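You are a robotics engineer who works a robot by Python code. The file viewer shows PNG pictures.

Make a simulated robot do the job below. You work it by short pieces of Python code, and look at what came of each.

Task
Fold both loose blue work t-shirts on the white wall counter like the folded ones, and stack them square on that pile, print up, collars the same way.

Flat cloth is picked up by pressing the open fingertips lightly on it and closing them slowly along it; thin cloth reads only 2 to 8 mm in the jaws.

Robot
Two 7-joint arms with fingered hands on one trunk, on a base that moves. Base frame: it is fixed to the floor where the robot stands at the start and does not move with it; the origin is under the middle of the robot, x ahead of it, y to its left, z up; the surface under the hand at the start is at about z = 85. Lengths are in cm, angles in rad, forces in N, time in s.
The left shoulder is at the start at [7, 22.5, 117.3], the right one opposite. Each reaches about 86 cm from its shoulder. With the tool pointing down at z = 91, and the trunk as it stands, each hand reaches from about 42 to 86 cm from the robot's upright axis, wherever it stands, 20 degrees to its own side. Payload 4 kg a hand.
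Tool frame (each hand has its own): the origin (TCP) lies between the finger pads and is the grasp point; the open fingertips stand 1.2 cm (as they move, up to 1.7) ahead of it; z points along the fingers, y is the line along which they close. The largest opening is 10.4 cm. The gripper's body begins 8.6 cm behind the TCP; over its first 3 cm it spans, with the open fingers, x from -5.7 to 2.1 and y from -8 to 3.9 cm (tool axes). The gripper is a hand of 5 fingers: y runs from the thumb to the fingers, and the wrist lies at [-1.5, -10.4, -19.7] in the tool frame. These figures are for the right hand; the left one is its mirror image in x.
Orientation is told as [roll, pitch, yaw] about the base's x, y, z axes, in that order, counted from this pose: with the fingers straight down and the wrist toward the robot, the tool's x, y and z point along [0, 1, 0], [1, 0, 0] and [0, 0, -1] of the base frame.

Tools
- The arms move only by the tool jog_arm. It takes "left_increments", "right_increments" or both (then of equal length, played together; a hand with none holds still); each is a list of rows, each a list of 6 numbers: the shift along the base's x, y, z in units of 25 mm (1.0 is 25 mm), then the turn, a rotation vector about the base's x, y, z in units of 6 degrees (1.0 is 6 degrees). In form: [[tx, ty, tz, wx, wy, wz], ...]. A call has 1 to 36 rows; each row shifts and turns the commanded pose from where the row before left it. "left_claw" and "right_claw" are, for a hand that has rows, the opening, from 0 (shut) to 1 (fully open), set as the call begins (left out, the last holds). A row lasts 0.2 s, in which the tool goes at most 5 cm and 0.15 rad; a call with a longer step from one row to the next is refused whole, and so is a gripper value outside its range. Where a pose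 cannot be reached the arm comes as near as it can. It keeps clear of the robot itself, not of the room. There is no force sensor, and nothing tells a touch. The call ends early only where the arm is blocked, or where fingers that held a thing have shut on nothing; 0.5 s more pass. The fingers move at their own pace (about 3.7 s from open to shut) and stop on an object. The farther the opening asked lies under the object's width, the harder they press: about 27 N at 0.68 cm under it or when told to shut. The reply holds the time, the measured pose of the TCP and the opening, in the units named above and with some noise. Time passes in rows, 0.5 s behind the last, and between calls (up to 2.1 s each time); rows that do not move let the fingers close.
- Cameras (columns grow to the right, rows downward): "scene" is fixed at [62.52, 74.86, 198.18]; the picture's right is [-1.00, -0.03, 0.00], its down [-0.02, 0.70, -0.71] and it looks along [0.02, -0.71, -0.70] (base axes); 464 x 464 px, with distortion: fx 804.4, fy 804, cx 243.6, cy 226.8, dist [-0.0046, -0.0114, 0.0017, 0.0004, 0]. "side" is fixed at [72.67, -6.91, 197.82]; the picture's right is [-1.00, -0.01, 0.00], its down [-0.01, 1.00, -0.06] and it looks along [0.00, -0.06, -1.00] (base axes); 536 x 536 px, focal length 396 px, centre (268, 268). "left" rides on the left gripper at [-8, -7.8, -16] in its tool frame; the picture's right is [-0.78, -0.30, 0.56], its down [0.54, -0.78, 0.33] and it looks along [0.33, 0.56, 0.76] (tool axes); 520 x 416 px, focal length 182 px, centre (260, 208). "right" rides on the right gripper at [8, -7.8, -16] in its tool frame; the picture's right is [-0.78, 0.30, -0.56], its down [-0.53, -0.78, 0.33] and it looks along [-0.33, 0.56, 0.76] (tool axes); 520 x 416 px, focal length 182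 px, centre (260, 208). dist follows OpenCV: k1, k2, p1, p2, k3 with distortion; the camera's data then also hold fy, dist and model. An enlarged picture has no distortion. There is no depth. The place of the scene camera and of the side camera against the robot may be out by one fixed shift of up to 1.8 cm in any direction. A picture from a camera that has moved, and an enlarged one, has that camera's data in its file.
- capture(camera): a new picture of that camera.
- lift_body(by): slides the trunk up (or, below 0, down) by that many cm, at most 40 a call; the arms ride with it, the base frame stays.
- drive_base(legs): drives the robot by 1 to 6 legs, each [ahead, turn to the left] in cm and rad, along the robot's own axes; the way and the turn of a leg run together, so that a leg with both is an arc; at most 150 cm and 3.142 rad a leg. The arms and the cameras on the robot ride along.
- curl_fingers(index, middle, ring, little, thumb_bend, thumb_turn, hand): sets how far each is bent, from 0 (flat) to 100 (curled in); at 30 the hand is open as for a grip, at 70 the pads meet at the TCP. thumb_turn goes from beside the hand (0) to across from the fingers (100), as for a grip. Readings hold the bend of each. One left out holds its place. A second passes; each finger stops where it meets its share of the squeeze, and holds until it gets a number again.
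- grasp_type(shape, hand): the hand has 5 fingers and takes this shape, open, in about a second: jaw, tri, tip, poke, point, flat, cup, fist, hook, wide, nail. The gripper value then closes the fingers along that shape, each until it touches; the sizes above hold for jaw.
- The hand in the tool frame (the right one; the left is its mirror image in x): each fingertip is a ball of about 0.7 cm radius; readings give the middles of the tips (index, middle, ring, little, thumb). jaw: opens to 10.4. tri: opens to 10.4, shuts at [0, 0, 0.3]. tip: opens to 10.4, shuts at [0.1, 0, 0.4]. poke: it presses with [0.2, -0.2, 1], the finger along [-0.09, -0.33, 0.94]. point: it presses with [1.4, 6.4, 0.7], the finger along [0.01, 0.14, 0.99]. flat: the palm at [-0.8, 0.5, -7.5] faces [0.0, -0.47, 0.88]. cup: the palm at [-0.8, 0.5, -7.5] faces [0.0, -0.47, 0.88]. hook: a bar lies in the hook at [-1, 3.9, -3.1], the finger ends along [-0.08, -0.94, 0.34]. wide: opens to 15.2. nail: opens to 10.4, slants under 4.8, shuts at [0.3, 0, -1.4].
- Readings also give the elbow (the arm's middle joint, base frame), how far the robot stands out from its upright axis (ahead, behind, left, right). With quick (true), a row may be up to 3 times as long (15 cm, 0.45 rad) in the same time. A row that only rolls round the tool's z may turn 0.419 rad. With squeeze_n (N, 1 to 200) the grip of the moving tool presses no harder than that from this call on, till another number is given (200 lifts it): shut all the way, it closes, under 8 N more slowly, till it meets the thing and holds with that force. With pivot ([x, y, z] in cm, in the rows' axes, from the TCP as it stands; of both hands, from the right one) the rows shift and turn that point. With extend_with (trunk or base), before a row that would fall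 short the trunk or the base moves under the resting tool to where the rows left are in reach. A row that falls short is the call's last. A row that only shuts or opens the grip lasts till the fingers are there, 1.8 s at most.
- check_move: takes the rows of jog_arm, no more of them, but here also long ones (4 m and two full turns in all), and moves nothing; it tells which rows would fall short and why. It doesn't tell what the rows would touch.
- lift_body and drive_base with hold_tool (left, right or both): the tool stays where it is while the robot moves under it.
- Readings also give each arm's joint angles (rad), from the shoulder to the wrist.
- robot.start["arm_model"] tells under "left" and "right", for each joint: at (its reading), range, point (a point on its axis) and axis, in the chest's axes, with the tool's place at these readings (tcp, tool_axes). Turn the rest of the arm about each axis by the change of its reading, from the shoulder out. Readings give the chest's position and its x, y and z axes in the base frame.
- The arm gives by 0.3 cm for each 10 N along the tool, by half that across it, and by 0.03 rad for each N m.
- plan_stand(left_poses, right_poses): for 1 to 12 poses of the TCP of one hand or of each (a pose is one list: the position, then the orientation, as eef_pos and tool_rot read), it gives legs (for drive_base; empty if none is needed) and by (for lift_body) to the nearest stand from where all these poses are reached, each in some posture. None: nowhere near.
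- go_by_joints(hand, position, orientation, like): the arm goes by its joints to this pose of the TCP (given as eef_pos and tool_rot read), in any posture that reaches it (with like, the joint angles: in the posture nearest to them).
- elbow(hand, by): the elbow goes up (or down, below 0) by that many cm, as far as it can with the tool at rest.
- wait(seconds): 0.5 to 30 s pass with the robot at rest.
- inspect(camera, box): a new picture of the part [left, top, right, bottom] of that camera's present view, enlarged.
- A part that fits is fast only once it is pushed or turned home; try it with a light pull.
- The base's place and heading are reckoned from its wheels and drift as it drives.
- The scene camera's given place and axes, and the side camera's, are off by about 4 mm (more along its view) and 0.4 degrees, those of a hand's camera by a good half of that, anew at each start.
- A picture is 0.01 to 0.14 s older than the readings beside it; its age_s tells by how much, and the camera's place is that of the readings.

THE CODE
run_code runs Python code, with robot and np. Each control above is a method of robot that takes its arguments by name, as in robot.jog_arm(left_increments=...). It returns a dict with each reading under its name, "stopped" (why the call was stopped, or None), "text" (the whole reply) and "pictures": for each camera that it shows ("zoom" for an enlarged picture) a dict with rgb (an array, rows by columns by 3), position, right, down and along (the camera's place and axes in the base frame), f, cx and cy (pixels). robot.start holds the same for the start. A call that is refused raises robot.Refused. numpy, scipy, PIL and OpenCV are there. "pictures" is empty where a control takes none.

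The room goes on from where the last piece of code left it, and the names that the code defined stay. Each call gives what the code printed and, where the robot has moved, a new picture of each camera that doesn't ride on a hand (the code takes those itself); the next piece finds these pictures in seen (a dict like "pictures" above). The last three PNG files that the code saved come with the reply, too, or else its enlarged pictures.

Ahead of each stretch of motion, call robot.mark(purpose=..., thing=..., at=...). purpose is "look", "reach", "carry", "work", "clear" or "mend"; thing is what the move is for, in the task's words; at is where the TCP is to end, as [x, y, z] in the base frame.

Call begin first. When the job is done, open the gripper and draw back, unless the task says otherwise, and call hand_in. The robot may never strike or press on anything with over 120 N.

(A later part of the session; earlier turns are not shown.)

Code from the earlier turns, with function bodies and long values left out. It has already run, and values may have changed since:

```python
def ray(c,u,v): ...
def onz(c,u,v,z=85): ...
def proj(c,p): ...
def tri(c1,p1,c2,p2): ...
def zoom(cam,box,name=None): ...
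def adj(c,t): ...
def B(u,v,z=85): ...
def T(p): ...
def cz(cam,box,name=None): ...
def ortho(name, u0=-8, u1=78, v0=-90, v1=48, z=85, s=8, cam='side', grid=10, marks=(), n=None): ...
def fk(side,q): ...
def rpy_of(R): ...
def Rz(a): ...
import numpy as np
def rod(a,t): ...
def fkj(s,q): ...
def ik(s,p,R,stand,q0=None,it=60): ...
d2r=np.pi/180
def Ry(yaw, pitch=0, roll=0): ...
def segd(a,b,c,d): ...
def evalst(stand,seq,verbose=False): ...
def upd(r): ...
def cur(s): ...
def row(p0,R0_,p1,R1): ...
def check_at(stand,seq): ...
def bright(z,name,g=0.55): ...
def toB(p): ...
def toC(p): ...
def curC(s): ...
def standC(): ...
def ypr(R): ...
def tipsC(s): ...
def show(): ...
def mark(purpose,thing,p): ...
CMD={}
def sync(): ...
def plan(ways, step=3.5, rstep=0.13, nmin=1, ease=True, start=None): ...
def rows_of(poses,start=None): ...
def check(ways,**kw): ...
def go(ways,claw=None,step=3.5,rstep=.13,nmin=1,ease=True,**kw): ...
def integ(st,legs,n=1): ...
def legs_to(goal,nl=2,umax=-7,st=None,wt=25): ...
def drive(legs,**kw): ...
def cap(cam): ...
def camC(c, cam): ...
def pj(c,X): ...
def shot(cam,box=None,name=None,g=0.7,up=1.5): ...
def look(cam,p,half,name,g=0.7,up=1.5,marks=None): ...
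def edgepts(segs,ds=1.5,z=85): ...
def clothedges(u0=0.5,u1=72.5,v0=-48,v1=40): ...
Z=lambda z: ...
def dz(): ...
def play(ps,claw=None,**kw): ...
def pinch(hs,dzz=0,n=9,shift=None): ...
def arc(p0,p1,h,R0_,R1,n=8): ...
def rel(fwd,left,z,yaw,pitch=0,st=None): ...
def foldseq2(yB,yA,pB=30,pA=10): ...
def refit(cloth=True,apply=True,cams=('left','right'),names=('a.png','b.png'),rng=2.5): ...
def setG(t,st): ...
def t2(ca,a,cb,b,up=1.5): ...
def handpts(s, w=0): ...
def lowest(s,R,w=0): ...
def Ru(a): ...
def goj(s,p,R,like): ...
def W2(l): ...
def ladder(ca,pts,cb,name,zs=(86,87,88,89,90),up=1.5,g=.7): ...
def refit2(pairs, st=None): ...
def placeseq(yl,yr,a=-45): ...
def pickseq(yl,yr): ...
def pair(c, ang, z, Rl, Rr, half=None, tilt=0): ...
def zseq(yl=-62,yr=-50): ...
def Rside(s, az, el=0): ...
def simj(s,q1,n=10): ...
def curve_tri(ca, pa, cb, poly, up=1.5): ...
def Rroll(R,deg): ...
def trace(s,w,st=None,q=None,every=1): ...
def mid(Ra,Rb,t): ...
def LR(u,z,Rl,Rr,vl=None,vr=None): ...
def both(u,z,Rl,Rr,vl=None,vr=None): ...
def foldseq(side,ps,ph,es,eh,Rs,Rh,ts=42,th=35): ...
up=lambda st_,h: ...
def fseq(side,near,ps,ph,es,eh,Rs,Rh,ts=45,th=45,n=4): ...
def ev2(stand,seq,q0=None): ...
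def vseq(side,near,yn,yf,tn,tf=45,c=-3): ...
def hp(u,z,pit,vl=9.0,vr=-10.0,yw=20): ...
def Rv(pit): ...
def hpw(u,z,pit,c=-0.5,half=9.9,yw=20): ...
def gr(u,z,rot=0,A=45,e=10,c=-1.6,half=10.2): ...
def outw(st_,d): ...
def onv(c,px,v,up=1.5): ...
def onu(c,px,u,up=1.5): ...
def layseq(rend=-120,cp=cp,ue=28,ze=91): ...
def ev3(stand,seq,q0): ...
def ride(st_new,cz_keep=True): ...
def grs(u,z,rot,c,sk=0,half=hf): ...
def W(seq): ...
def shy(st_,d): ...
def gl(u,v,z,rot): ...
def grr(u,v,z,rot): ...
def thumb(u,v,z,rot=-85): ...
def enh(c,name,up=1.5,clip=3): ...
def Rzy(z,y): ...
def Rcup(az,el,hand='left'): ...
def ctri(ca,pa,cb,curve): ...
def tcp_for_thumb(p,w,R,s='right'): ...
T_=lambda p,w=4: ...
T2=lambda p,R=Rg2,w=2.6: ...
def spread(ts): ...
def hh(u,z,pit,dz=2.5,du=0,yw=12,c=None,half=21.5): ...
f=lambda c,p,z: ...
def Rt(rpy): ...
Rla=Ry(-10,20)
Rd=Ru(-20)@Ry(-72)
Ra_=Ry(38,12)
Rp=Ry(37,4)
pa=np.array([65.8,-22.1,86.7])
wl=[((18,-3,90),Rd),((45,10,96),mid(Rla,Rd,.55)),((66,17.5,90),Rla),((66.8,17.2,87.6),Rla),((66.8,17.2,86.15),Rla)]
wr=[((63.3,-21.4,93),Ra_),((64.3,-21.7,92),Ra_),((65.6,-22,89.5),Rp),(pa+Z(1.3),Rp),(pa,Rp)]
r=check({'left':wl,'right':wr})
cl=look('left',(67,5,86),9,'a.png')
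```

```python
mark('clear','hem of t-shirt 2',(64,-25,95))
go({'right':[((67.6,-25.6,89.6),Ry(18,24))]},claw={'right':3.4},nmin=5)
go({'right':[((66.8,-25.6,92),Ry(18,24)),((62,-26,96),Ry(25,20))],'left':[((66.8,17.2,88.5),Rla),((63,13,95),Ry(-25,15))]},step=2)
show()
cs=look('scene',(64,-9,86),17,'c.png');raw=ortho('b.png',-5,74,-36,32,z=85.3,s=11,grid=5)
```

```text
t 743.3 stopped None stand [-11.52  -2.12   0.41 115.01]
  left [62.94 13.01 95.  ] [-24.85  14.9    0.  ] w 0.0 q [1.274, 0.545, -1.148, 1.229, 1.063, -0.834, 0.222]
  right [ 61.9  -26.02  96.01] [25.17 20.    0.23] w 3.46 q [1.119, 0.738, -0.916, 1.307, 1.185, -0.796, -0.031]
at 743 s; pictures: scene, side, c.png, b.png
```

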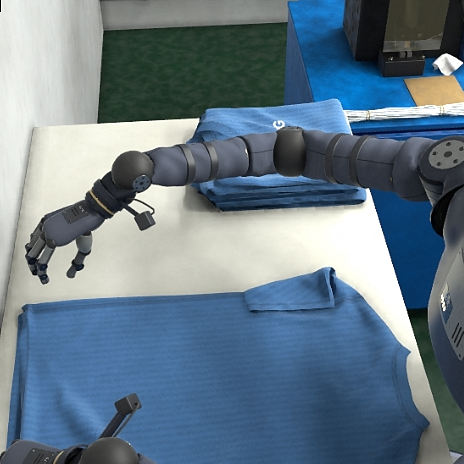

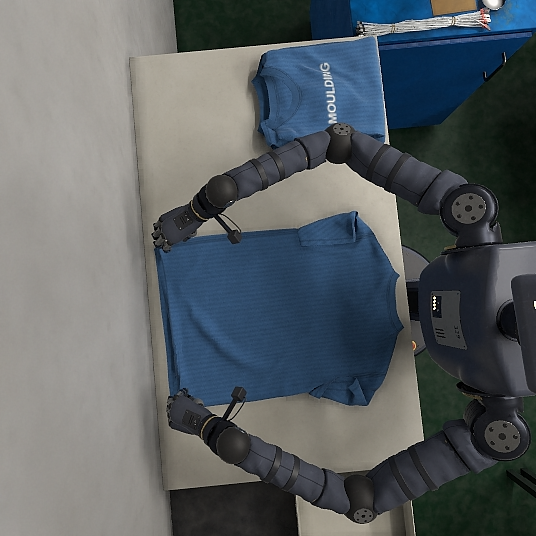

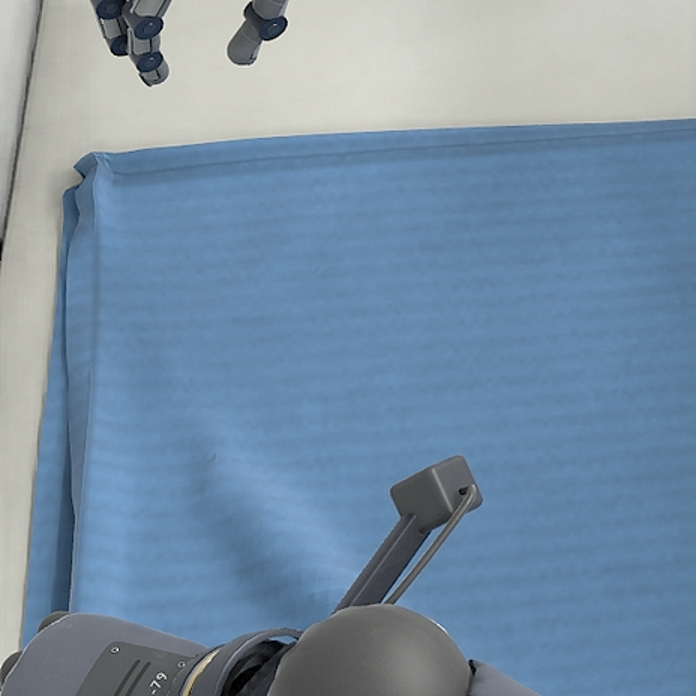

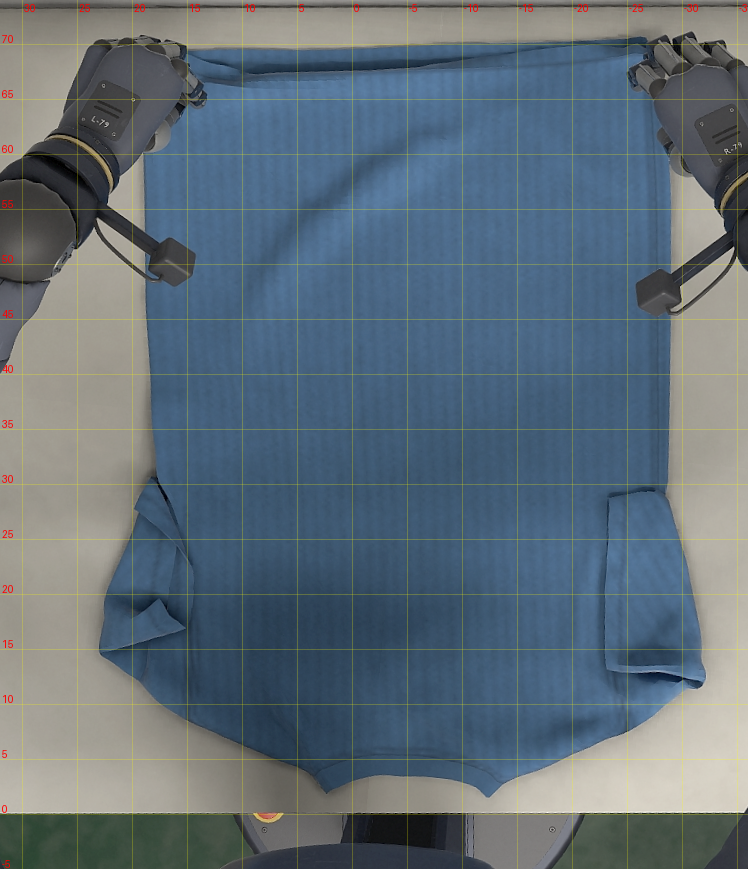

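```python
C2=-5.1
def foldR(us=15.5,uh=64.8,vs=-29.6,vh=-26.7,es=-10.8,eh=-17):
    RS0=Ry(68);RS1=Ru(-42)@Ry(72);RH0=Ry(-76);RH1=Ru(-50)@Ry(-76)
    A=[((us,vs,95),RS0),((us,vs,86.25),RS0),((us,vs+2.1,86.25),RS0),((us,(vs+2.1+es)/2,93),mid(RS0,RS1,.5)),((us,es,88.8),RS1),((us,es+1,95),RS1)]
    B=[((uh,vh,95),RH0),((uh,vh,86.1),RH0),((uh,vh+2.1,86.1),RH0),((uh,(vh+2.1+eh)/2,89.7),mid(RH0,RH1,.5)),((uh,eh,88.3),RH1),((uh,eh+1,95),RH1)]
    return [{'right':(np.array(a[0]),a[1]),'left':(np.array(b[0]),b[1])} for a,b in zip(A,B)]
print(Ru(-42)@Ry(72)[:,2],Ru(-50)@Ry(-76)[:,2])
st=standC()
for S in[(st[0],st[1],-41*d2r,115),(-10,-1,-41*d2r,115),(-9.5,-2,-45*d2r,115),(-9.5,-2,-38*d2r,115)]:
    print(np.round(S,2),check_at(S,foldR())[:260],ev2(S,foldR()))
```

```text
[ 0.   -0.67 -0.74] [ 0.   -0.77 -0.64]
[-11.52  -2.12  -0.72 115.  ] every row is in reach [15.58, 25.32, 61.92, -0.34, 1.02]
[-10.    -1.    -0.72 115.  ] every row is in reach [16.23, 23.94, 61.07, -0.32, 1.04]
[ -9.5   -2.    -0.79 115.  ] right hand would fall short: row 6 (row 6: the arm would meet the robot's body; short by 0.5 cm and 0.0 rad; the last pose is in reach with the trunk moved by -10.0 cm; with extend_with the robot looks for a place from which the rows are in reach) [13.6, 23.32, 58.79, -0.34, 1.14]
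[ -9.5   -2.    -0.66 115.  ] every row is in reach [16.3, 23.32, 61.24, -0.31, 1.0]
at 743 s; pictures: scene, side
```

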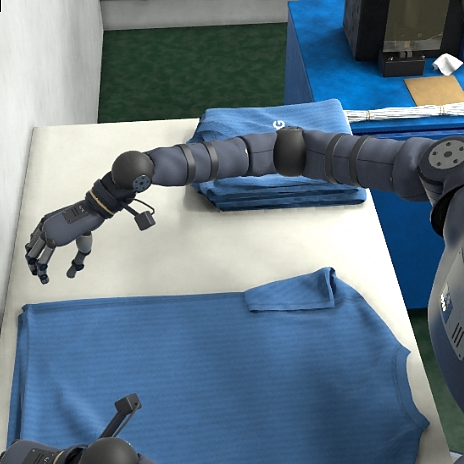

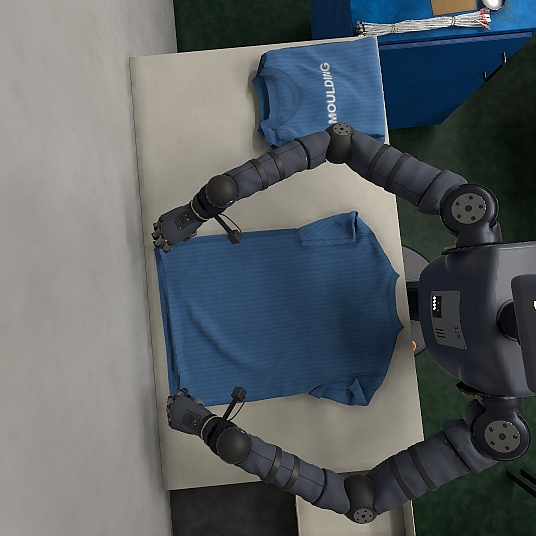

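```python
def preturn(post,dth):
    st=standC();d=Rz(-dth);c=np.array([st[0],st[1],0])
    return {s:(d@(np.array(p,float)-c)+c,d@R) for s,(p,R) in post.items()}
dth=-41*d2r-standC()[2]
post={'right':((17,-28,96),Ry(68)),'left':((56.5,-23.5,96),Ry(-72,5))}
pre=preturn(post,dth);print(pre['left'][0],pre['right'][0])
midp={'left':((62,20,97),mid(CMD['left'][1],pre['left'][1],.5)),'right':((43,-17,98),mid(CMD['right'][1],pre['right'][1],.5))}
ww=W([midp,pre]);r=check(ww);print(r);trace('right',ww,every=3)
if 'every' in r:
    mark('reach','right sleeve and hem of t-shirt 2',(15.5,-29.6,86.25))
    go(ww,claw={'left':4.6,'right':4.6},step=3.2,rstep=.14)
    drive([[0,float(dth)]]);show()
    cl=look('left',(64,-26,85.5),10,'a.png');cr=look('right',(16,-28,85.5),11,'b.png')
    raw=ortho('c.png',-5,74,-40,28,z=85.3,s=11,grid=5)
```

```text
[53.63 26.84 96.  ] [26.99 -2.66 96.  ]
every row is in reach
[ 60.5 -25.5  96.3] 0.0 [ 1.11  0.77 -0.92  1.37  1.21 -0.82 -0.05] elb [ 18.6 -46.2 105. ] wr [ 46.6 -34.4 111.4]
[ 51.4 -21.7  97.6] 0.0 [ 1.09  0.88 -0.91  1.63  1.45 -0.96 -0.27] elb [ 16.  -48.9 105.8] wr [ 41.6 -33.4 114. ]
[ 42.8 -16.9  98. ] 0.0 [ 1.1   0.9  -0.92  1.82  1.61 -1.12 -0.44] elb [ 15.8 -49.3 106.2] wr [ 37.9 -29.6 115.7]
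[ 34.9 -10.9  97.5] 0.0 [ 1.14  0.8  -0.97  1.95  1.68 -1.26 -0.51] elb [ 18.2 -46.9 105.9] wr [ 34.9 -23.  116.4]
[28.  -3.9 96.3] 0.0 [ 1.18  0.59 -1.08  1.99  1.7  -1.37 -0.54] elb [ 22.5 -41.2 105.2] wr [ 32.3 -13.7 115.9]
t 749.4 stopped None stand [-11.95  -1.72 -41.35 114.94]
  left [ 56.11 -23.29  96.05] [-72.18   4.93   0.11] w 4.64 q [1.241, 0.92, -1.07, 1.457, 1.4, -1.047, -0.086]
  right [ 16.61 -27.94  95.98] [67.97  0.11 -0.11] w 4.54 q [1.199, 0.557, -1.107, 1.99, 1.717, -1.375, -0.552]
at 749 s; pictures: scene, side, a.png, b.png, c.png
```

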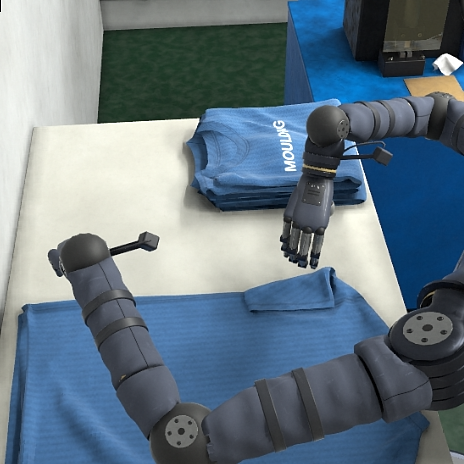

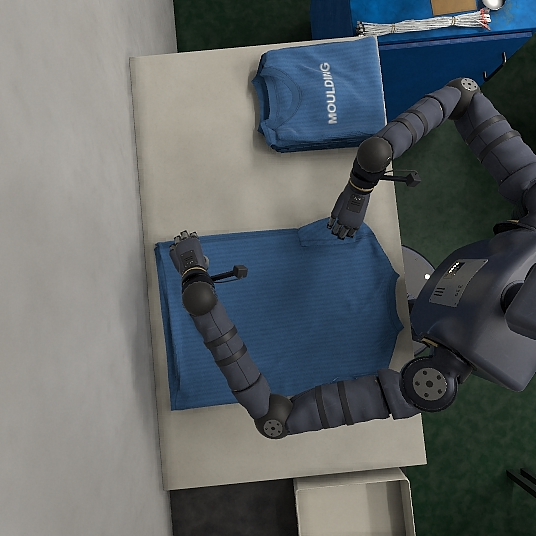

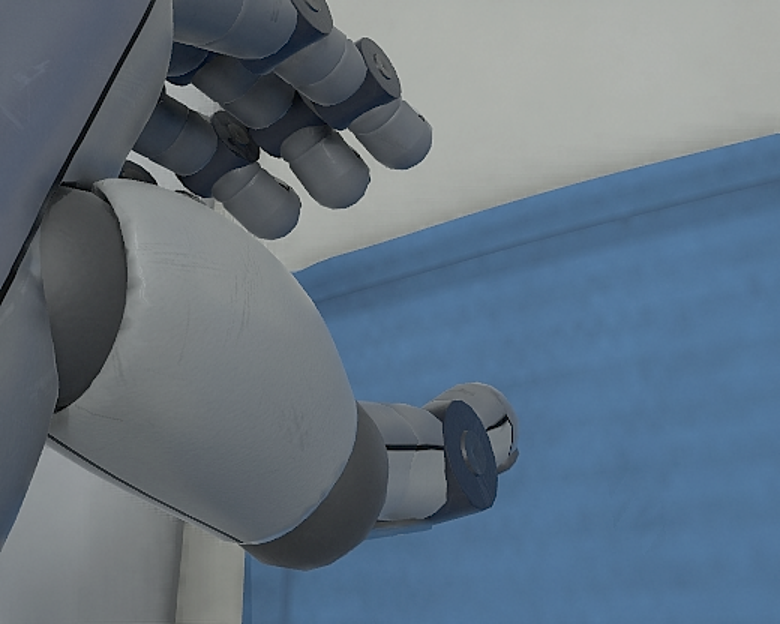

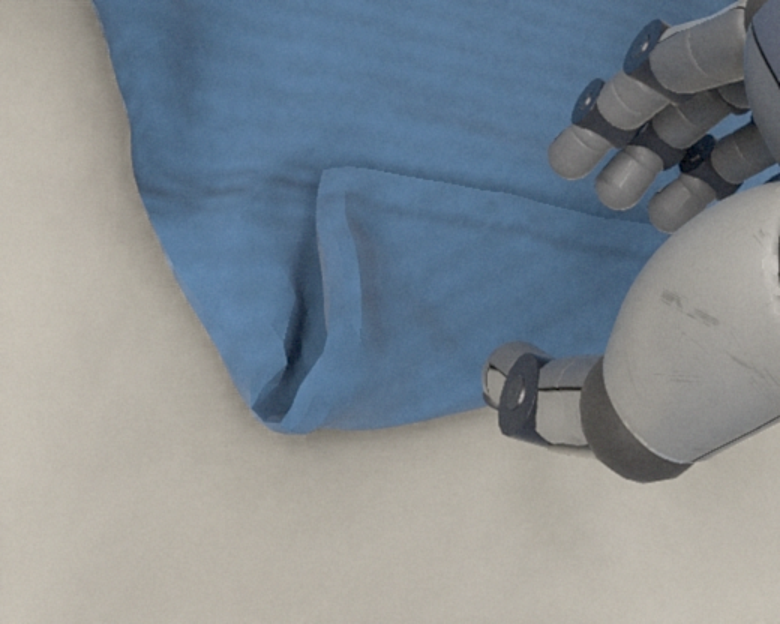

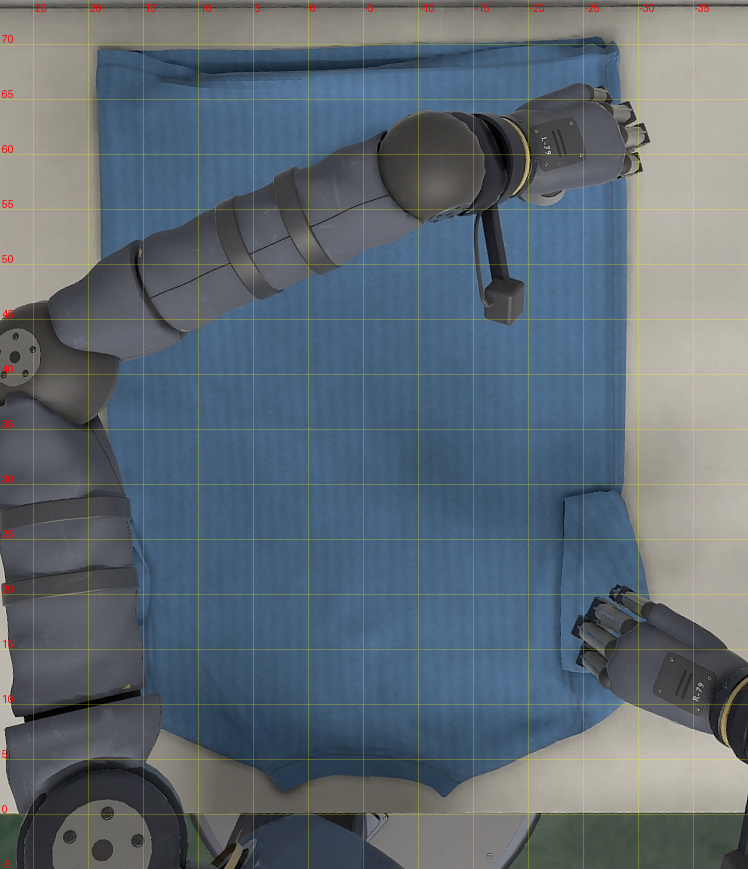

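```python
for p in[(320,262),(550,195),(778,133),(245,600)]:print('L',f(cl,p,85.3))
print('wall',f(cl,(180,600),85))
print('R cuff',f(cr,(323,171),86.2),'tip',f(cr,(285,432),86),'edge',f(cr,(400,425),85.7),f(cr,(480,409),85.7),'seam',f(cr,(138,185),85.3))
c2=look('scene',(15,-27,86),10,'a.png',marks=tipsC('right'))
```

```text
L [ 67.3  -28.52  85.3 ]
L [ 58.23 -28.89  85.3 ]
L [ 51.28 -29.04  85.3 ]
L [ 69.82 -18.    85.3 ]
wall [ 73.03 -18.05  85.  ]
R cuff [ 12.81 -23.46  86.2 ] tip [ 12.68 -31.84  86.  ] edge [ 16.47 -31.65  85.7 ] [ 19.44 -31.14  85.7 ] seam [  7.44 -24.61  85.3 ]
at 749 s; pictures: a.png
```

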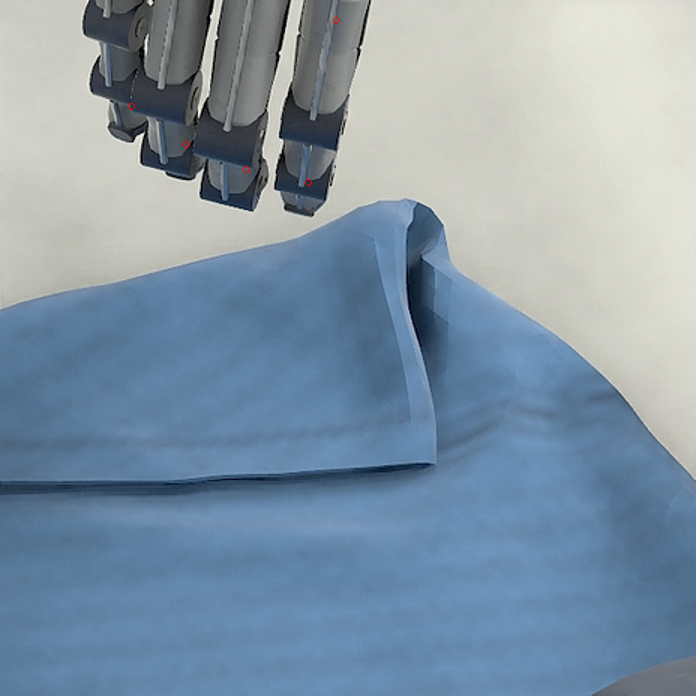

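```python
RS0=Ry(68);RS1=Ru(-42)@Ry(72);RH0=Ry(-76);RH1=Ru(-50)@Ry(-76)
ps_=np.array([14.8,-29.9,86.28]);ph_=np.array([64.4,-26.75,86.1])
ww={'right':[(ps_+Z(3),RS0),(ps_,RS0)],'left':[(ph_+Z(3),RH0),(ph_,RH0)]}
r=check(ww);print(r)
if 'every' in r:
    go(ww,step=2.2);show();print(tipsC('left')[:,2],tipsC('right')[:,2])
    mark('work','fold the right side of t-shirt 2',(15,-10.8,88.8))
    pinch(['left','right'],n=9,shift={'left':(-.3,2.1,0),'right':(.5,2.05,0)})
    show()
    cl=look('left',CMD['left'][0],6,'a.png');cr=look('right',CMD['right'][0],7,'b.png')
    cs=shot('scene',[0,200,464,464],'c.png')
```

```text
every row is in reach
t 751.5 stopped None stand [-11.95  -1.72 -41.35 114.95]
  left [ 64.41 -26.68  86.27] [-75.96   0.29   0.11] w 4.64 q [1.25, 0.543, -1.031, 0.665, 1.497, -1.033, -0.668]
  right [ 14.76 -29.87  86.46] [67.97  0.29 -0.29] w 4.56 q [1.0, 0.654, -1.171, 1.983, 1.592, -1.267, -0.731]
[85.85 85.97 86.36 87.47 85.97] [86.04 86.09 86.44 87.69 86.17]
t 753.8 stopped None stand [-11.95  -1.72 -41.35 114.94]
  left [ 63.99 -24.73  86.4 ] [-75.96   0.4    0.11] w 0.0 q [1.211, 0.625, -1.023, 0.794, 1.494, -1.038, -0.62]
  right [ 15.24 -27.72  86.53] [68.02  0.17 -0.4 ] w 0.0 q [1.004, 0.609, -1.189, 2.002, 1.552, -1.258, -0.668]
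at 754 s; pictures: scene, side, a.png, b.png, c.png
```

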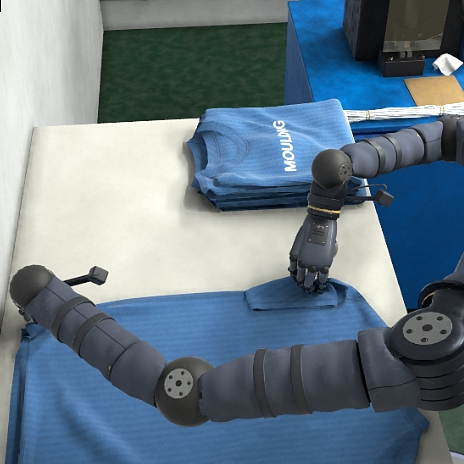

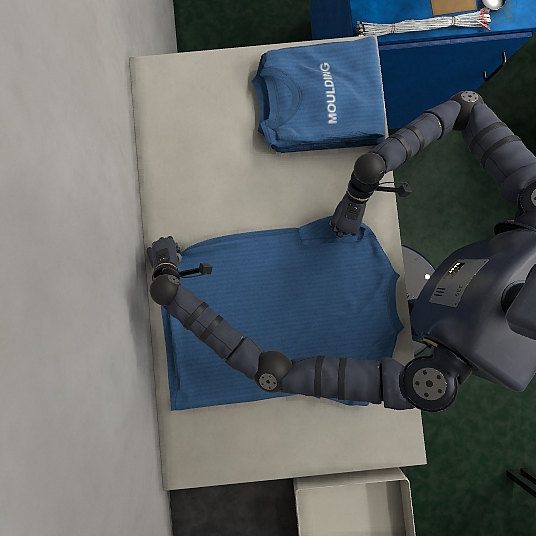

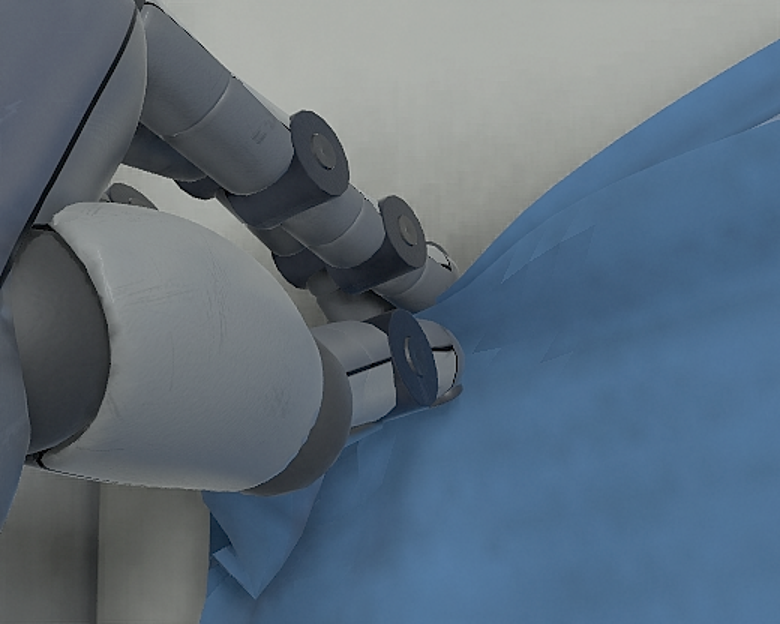

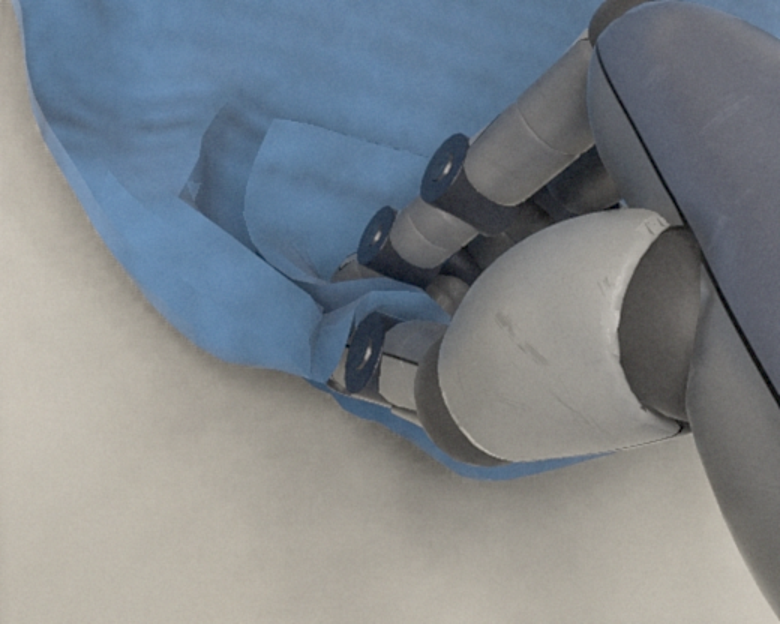

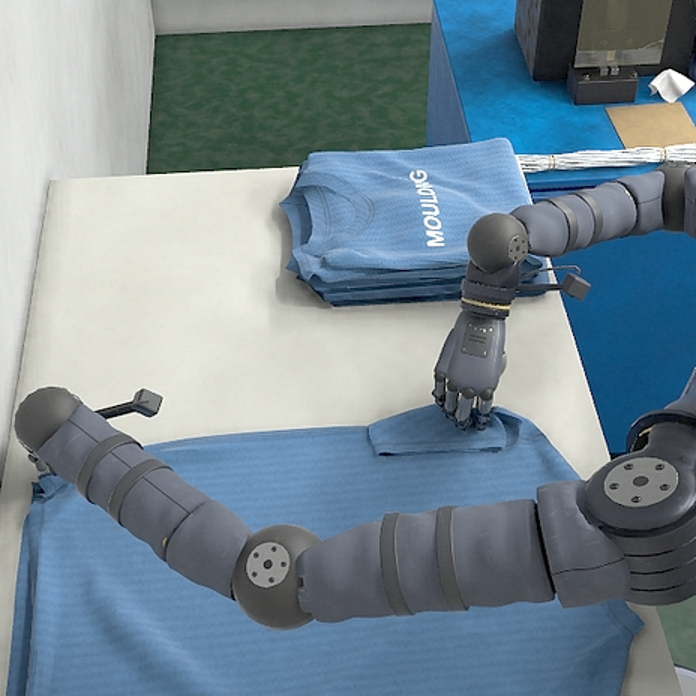

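```python
pS=CMD['right'][0].copy();pH=CMD['left'][0].copy()
ww={'right':arc(pS,(15.2,-12.2,88.9),5.5,RS0,RS1),'left':arc(pH,(64.2,-17.6,88.4),2.8,RH0,RH1)}
r=check(ww);print(r)
if 'every' in r:
    go(ww,step=1.8,rstep=.08);show()
    raw=ortho('a.png',-5,74,-40,28,z=85.5,s=11,grid=5)
    cs=shot('scene',[0,200,464,464],'b.png');cr=shot('right',[0,0,520,416],'c.png')
```

```text
every row is in reach
t 758.0 stopped None stand [-11.95  -1.72 -41.35 114.96]
  left [ 64.16 -17.59  88.43] [-68.28  48.01 -16.27] w 0.0 q [0.621, 0.763, -0.325, 0.922, 2.335, -0.937, -1.407]
  right [ 15.19 -12.14  88.95] [ 66.53 -39.71 -15.7 ] w 0.0 q [1.414, -0.209, -1.635, 1.979, 1.218, -1.695, 0.126]
at 758 s; pictures: scene, side, a.png, b.png, c.png
```

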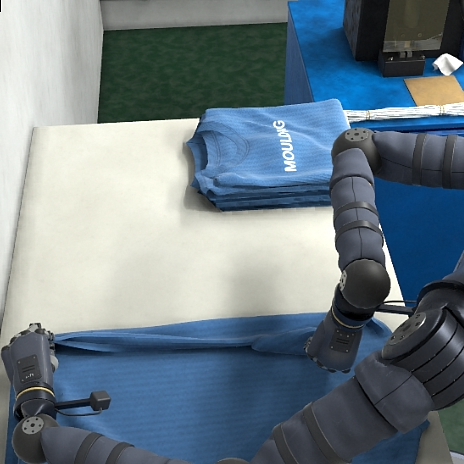

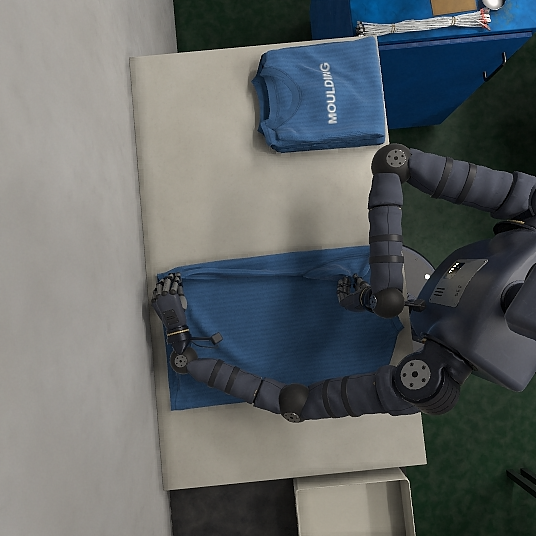

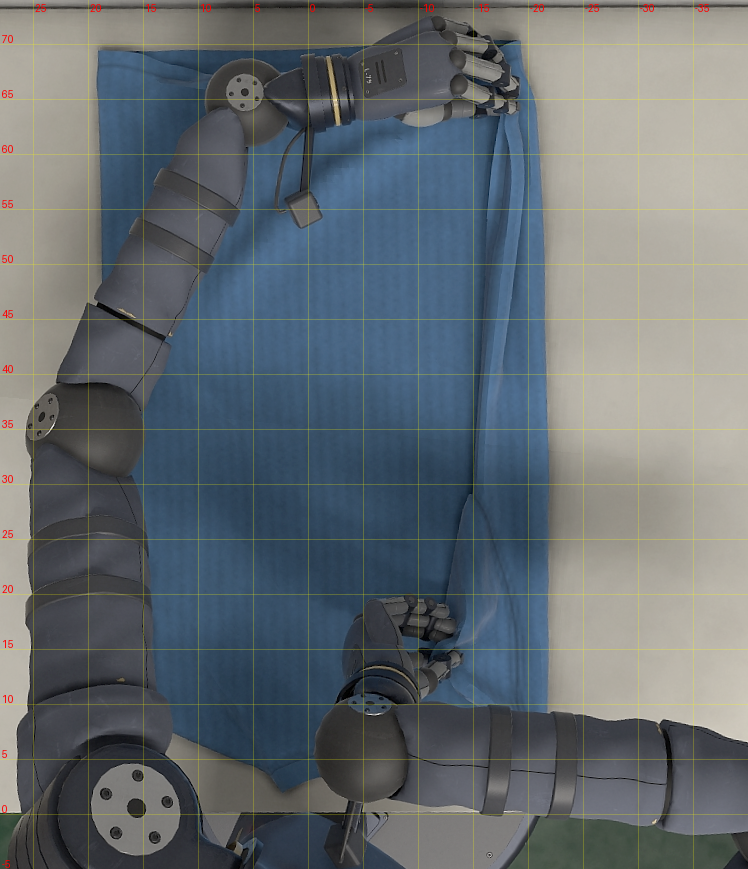

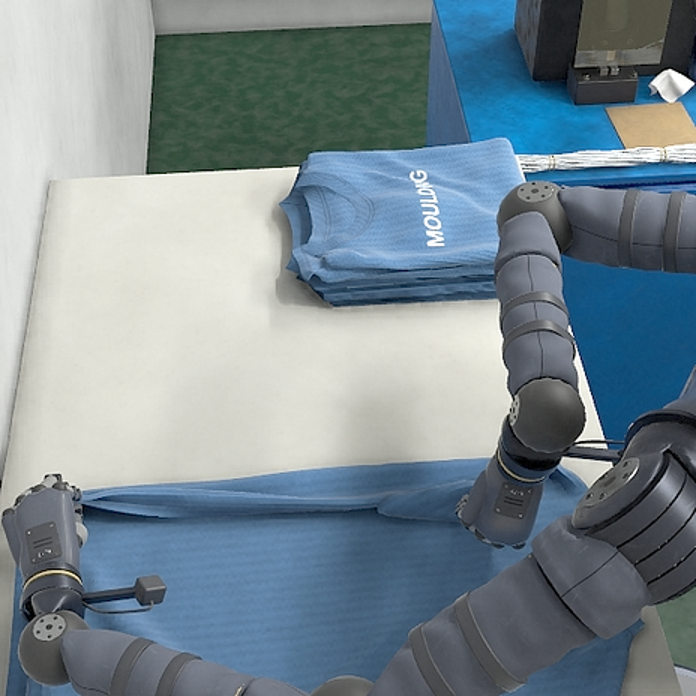

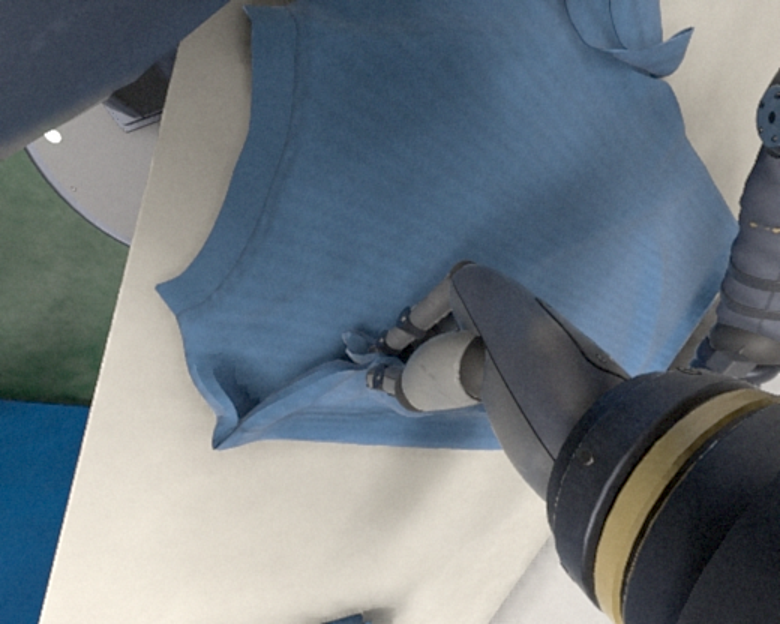

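```python
ww={'right':[((15.4,-9.5,89.3),RS1),((15.6,-7.2,88.8),RS1)],'left':[((64.2,-16.3,88.5),RH1),((64.2,-15,88.2),RH1)]}
r=check(ww);print(r);print(check({'right':ww['right']+[((16,-6,91),RS1),((18,-7,96),mid(RS0,RS1,.6))]}))
if 'every' in r:
    go(ww,step=1.1,rstep=.08);show()
    raw=ortho('a.png',-5,74,-40,28,z=85.5,s=11,grid=5)
    cs=shot('scene',[0,200,464,464],'b.png');cr=shot('right',[0,0,520,416],'c.png')
```

```text
every row is in reach
right hand would fall short: row 3 (row 3: the arm would meet the robot's body; short by 1.8 cm and 0.0 rad; another posture of the arm reaches the last pose; with extend_with the robot looks for a place from which the rows are in reach)
t 759.9 stopped None stand [-11.95  -1.72 -41.35 114.96]
  left [ 64.16 -15.07  88.26] [-68.34  48.01 -16.27] w 0.0 q [0.574, 0.798, -0.284, 0.934, 2.354, -0.972, -1.417]
  right [15.58 -7.18 88.87] [ 66.53 -39.71 -15.7 ] w 0.0 q [1.398, -0.363, -1.644, 1.869, 1.218, -1.709, 0.169]
at 761 s; pictures: scene, side, a.png, b.png, c.png
```

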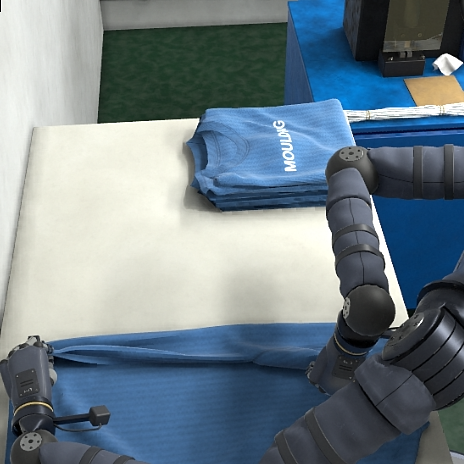

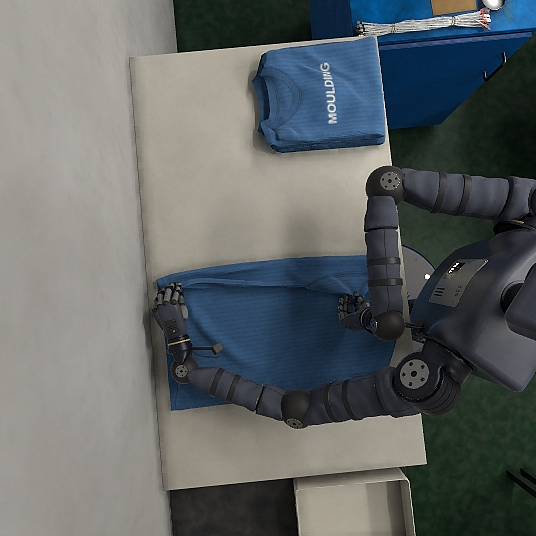

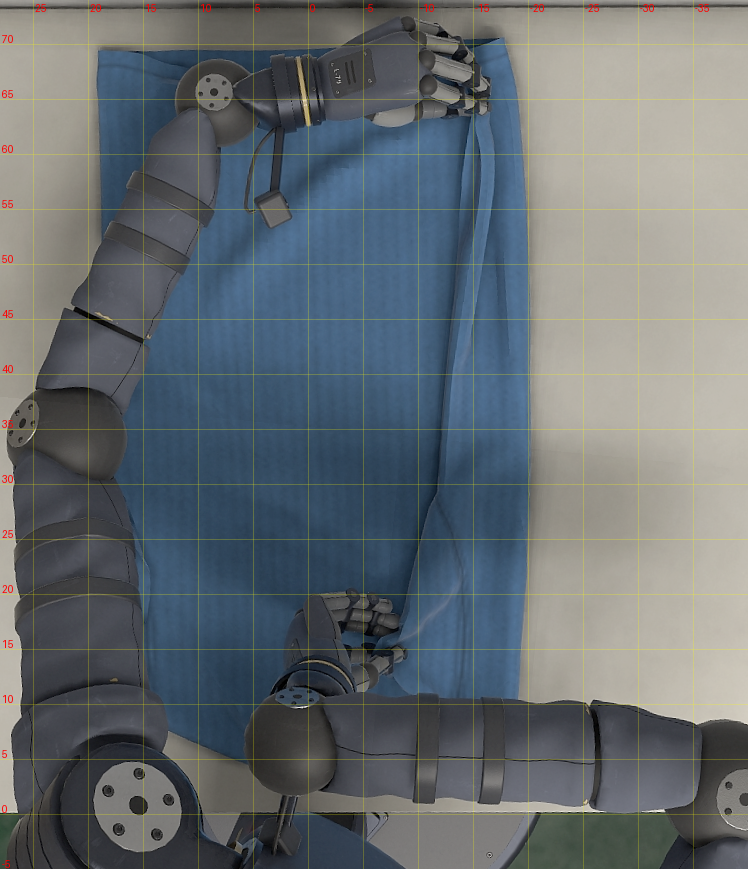

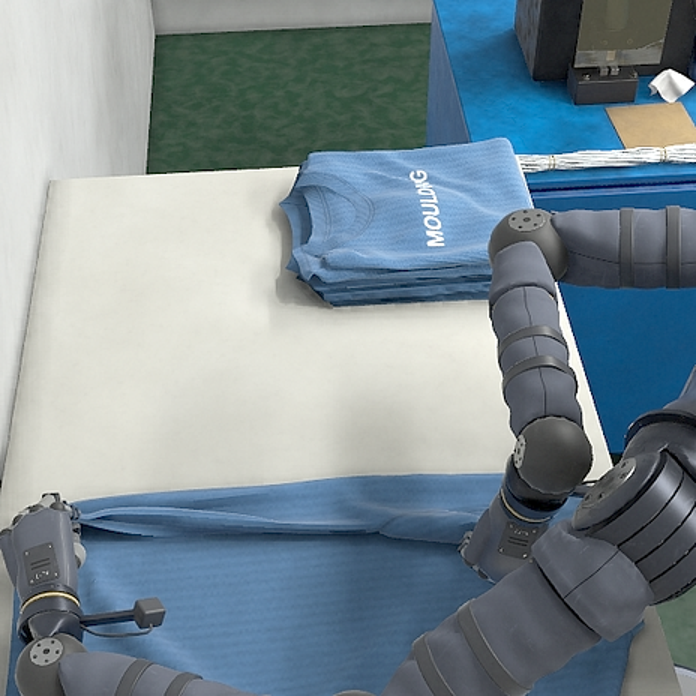

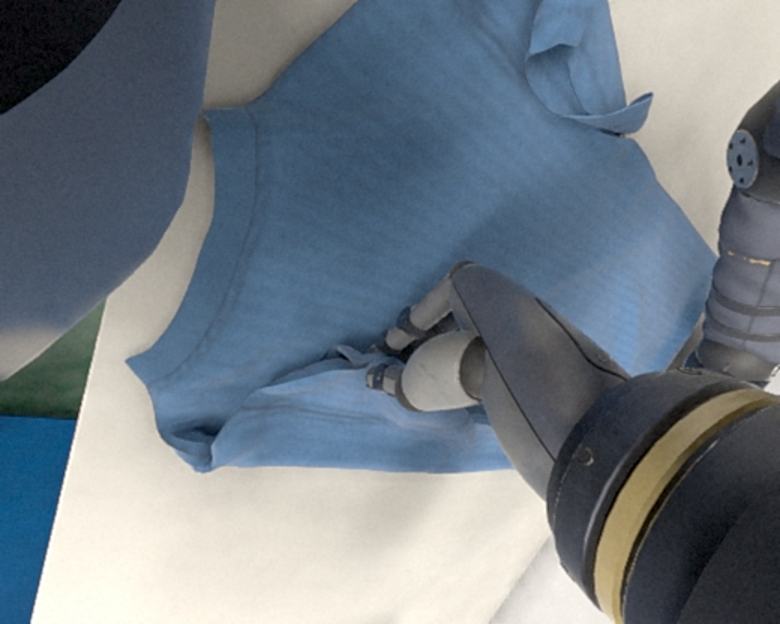

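```python
for wr in([((15.9,-7.0,90.2),RS1),((17.5,-7.0,92.5),mid(RS0,RS1,.85)),((21,-9,97),mid(RS0,RS1,.4))],[((16.2,-7.2,90.2),mid(RS0,RS1,.93)),((18,-7.5,92.5),mid(RS0,RS1,.75)),((22,-10,97),mid(RS0,RS1,.3))]):
    wl=[((64.2,-14.3,89.5),RH1),((64,-12,92),RH1),((61,-11,96),mid(RH0,RH1,.5))]
    r=check({'left':wl,'right':wr});print(r)
    if 'every' in r:break
if 'every' in r:
    mark('clear','right side of t-shirt 2',wr[-1][0])
    go({'left':wl[:1],'right':wr[:1]},claw={'left':3.3,'right':3.3},nmin=6)
    cl=look('left',(64,-14,87),7,'b.png')
    go({'left':wl[1:],'right':wr[1:]},step=1.8);show()
    raw=ortho('a.png',-5,74,-40,28,z=85.5,s=11,grid=5)
    cs=shot('scene',[0,200,464,464],'c.png')
```

```text
every row is in reach
t 765.5 stopped None stand [-11.95  -1.72 -41.35 114.72]
  left [ 60.93 -10.96  96.04] [-74.53  24.18  -6.42] w 3.42 q [0.759, 1.189, -0.607, 1.386, 2.019, -0.883, -0.77]
  right [20.97 -9.06 96.68] [ 68.65 -15.99  -5.67] w 3.48 q [1.609, -0.07, -1.478, 1.864, 1.541, -1.278, -0.012]
at 766 s; pictures: scene, side, b.png, a.png, c.png
```

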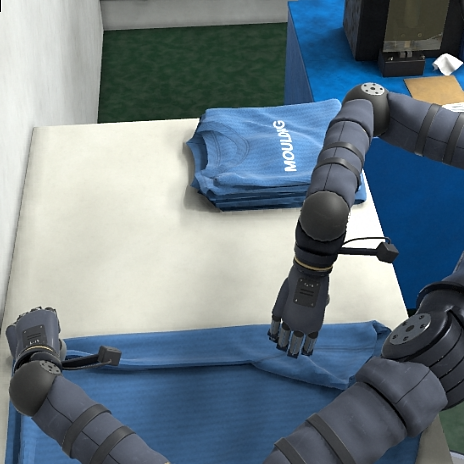

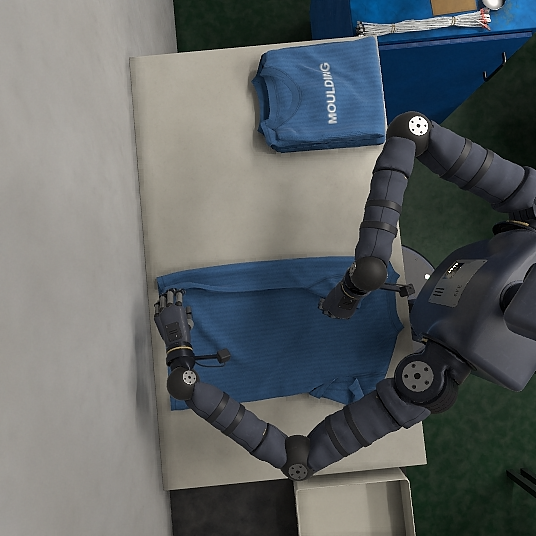

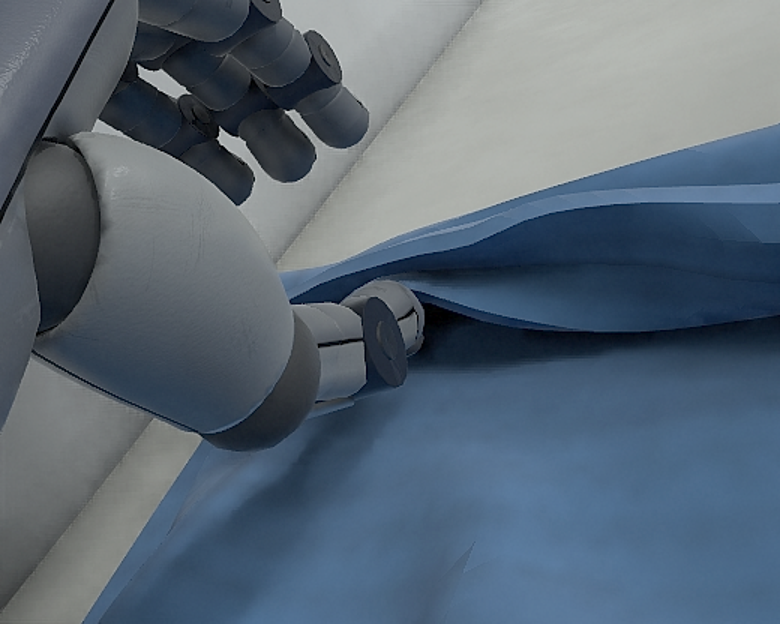

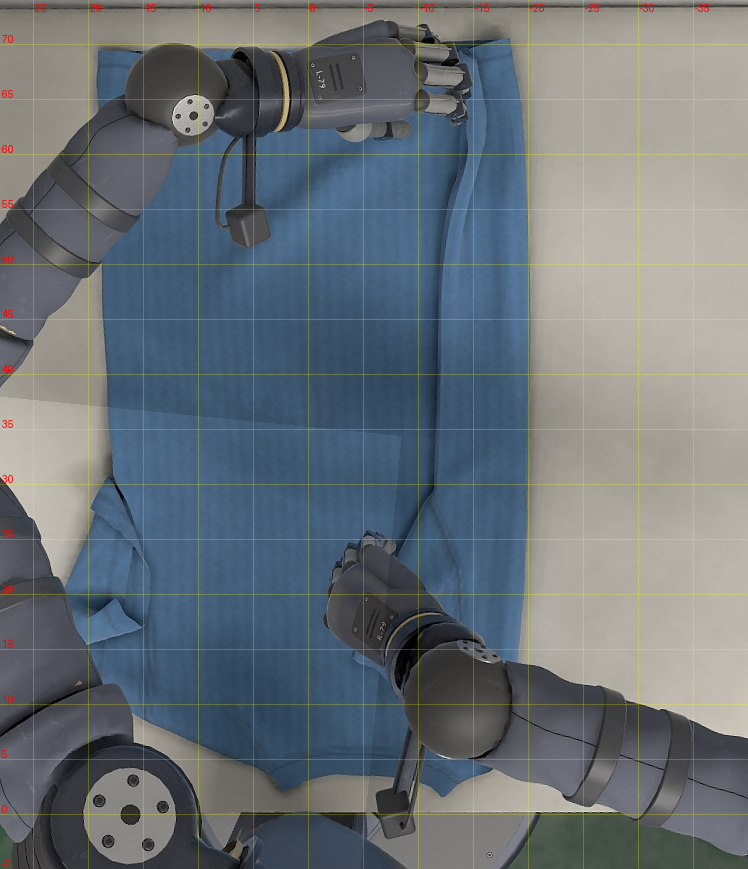

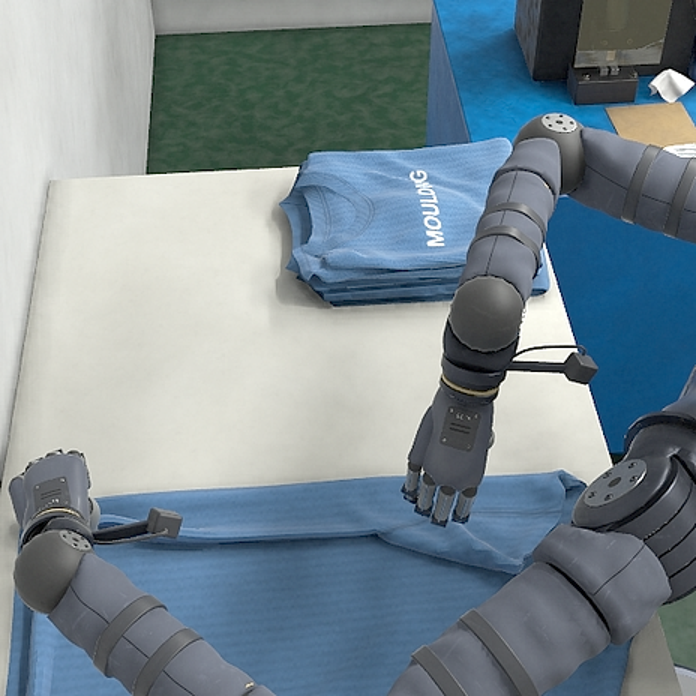

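```python
show()
ortho('now.png',-10,76,-40,42)
```

```text
t 765.5 stopped None stand [-11.95  -1.72 -41.35 114.72]
  left [ 60.93 -10.96  96.04] [-74.53  24.18  -6.42] w 3.42 q [0.759, 1.189, -0.607, 1.386, 2.019, -0.883, -0.77]
  right [20.97 -9.06 96.68] [ 68.65 -15.99  -5.67] w 3.48 q [1.609, -0.07, -1.478, 1.864, 1.541, -1.278, -0.012]
at 766 s; pictures: now.png
```

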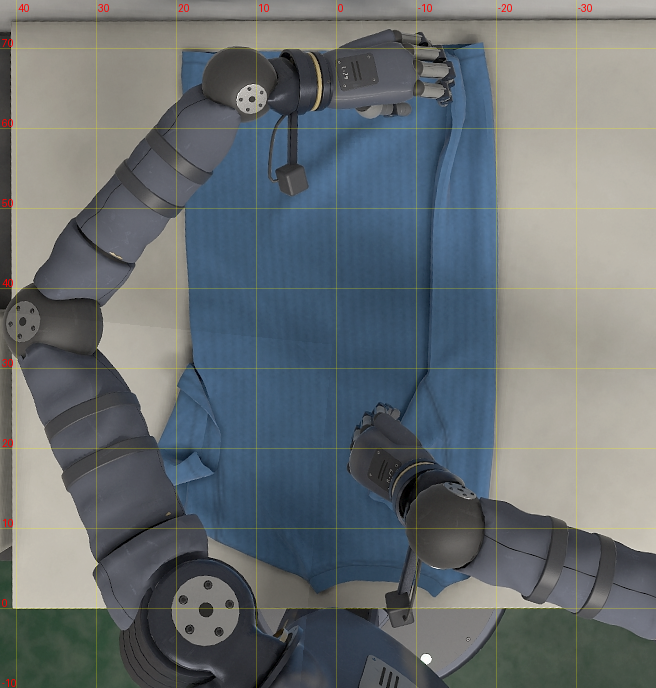

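```python
c1=look('left',(63,-14,86),12,'a.png')
c2=look('scene',(62,-14,86),14,'b.png')
c3=look('side',(62,-14,86),14,'c.png')
```

```text
at 766 s; pictures: a.png, b.png, c.png
```

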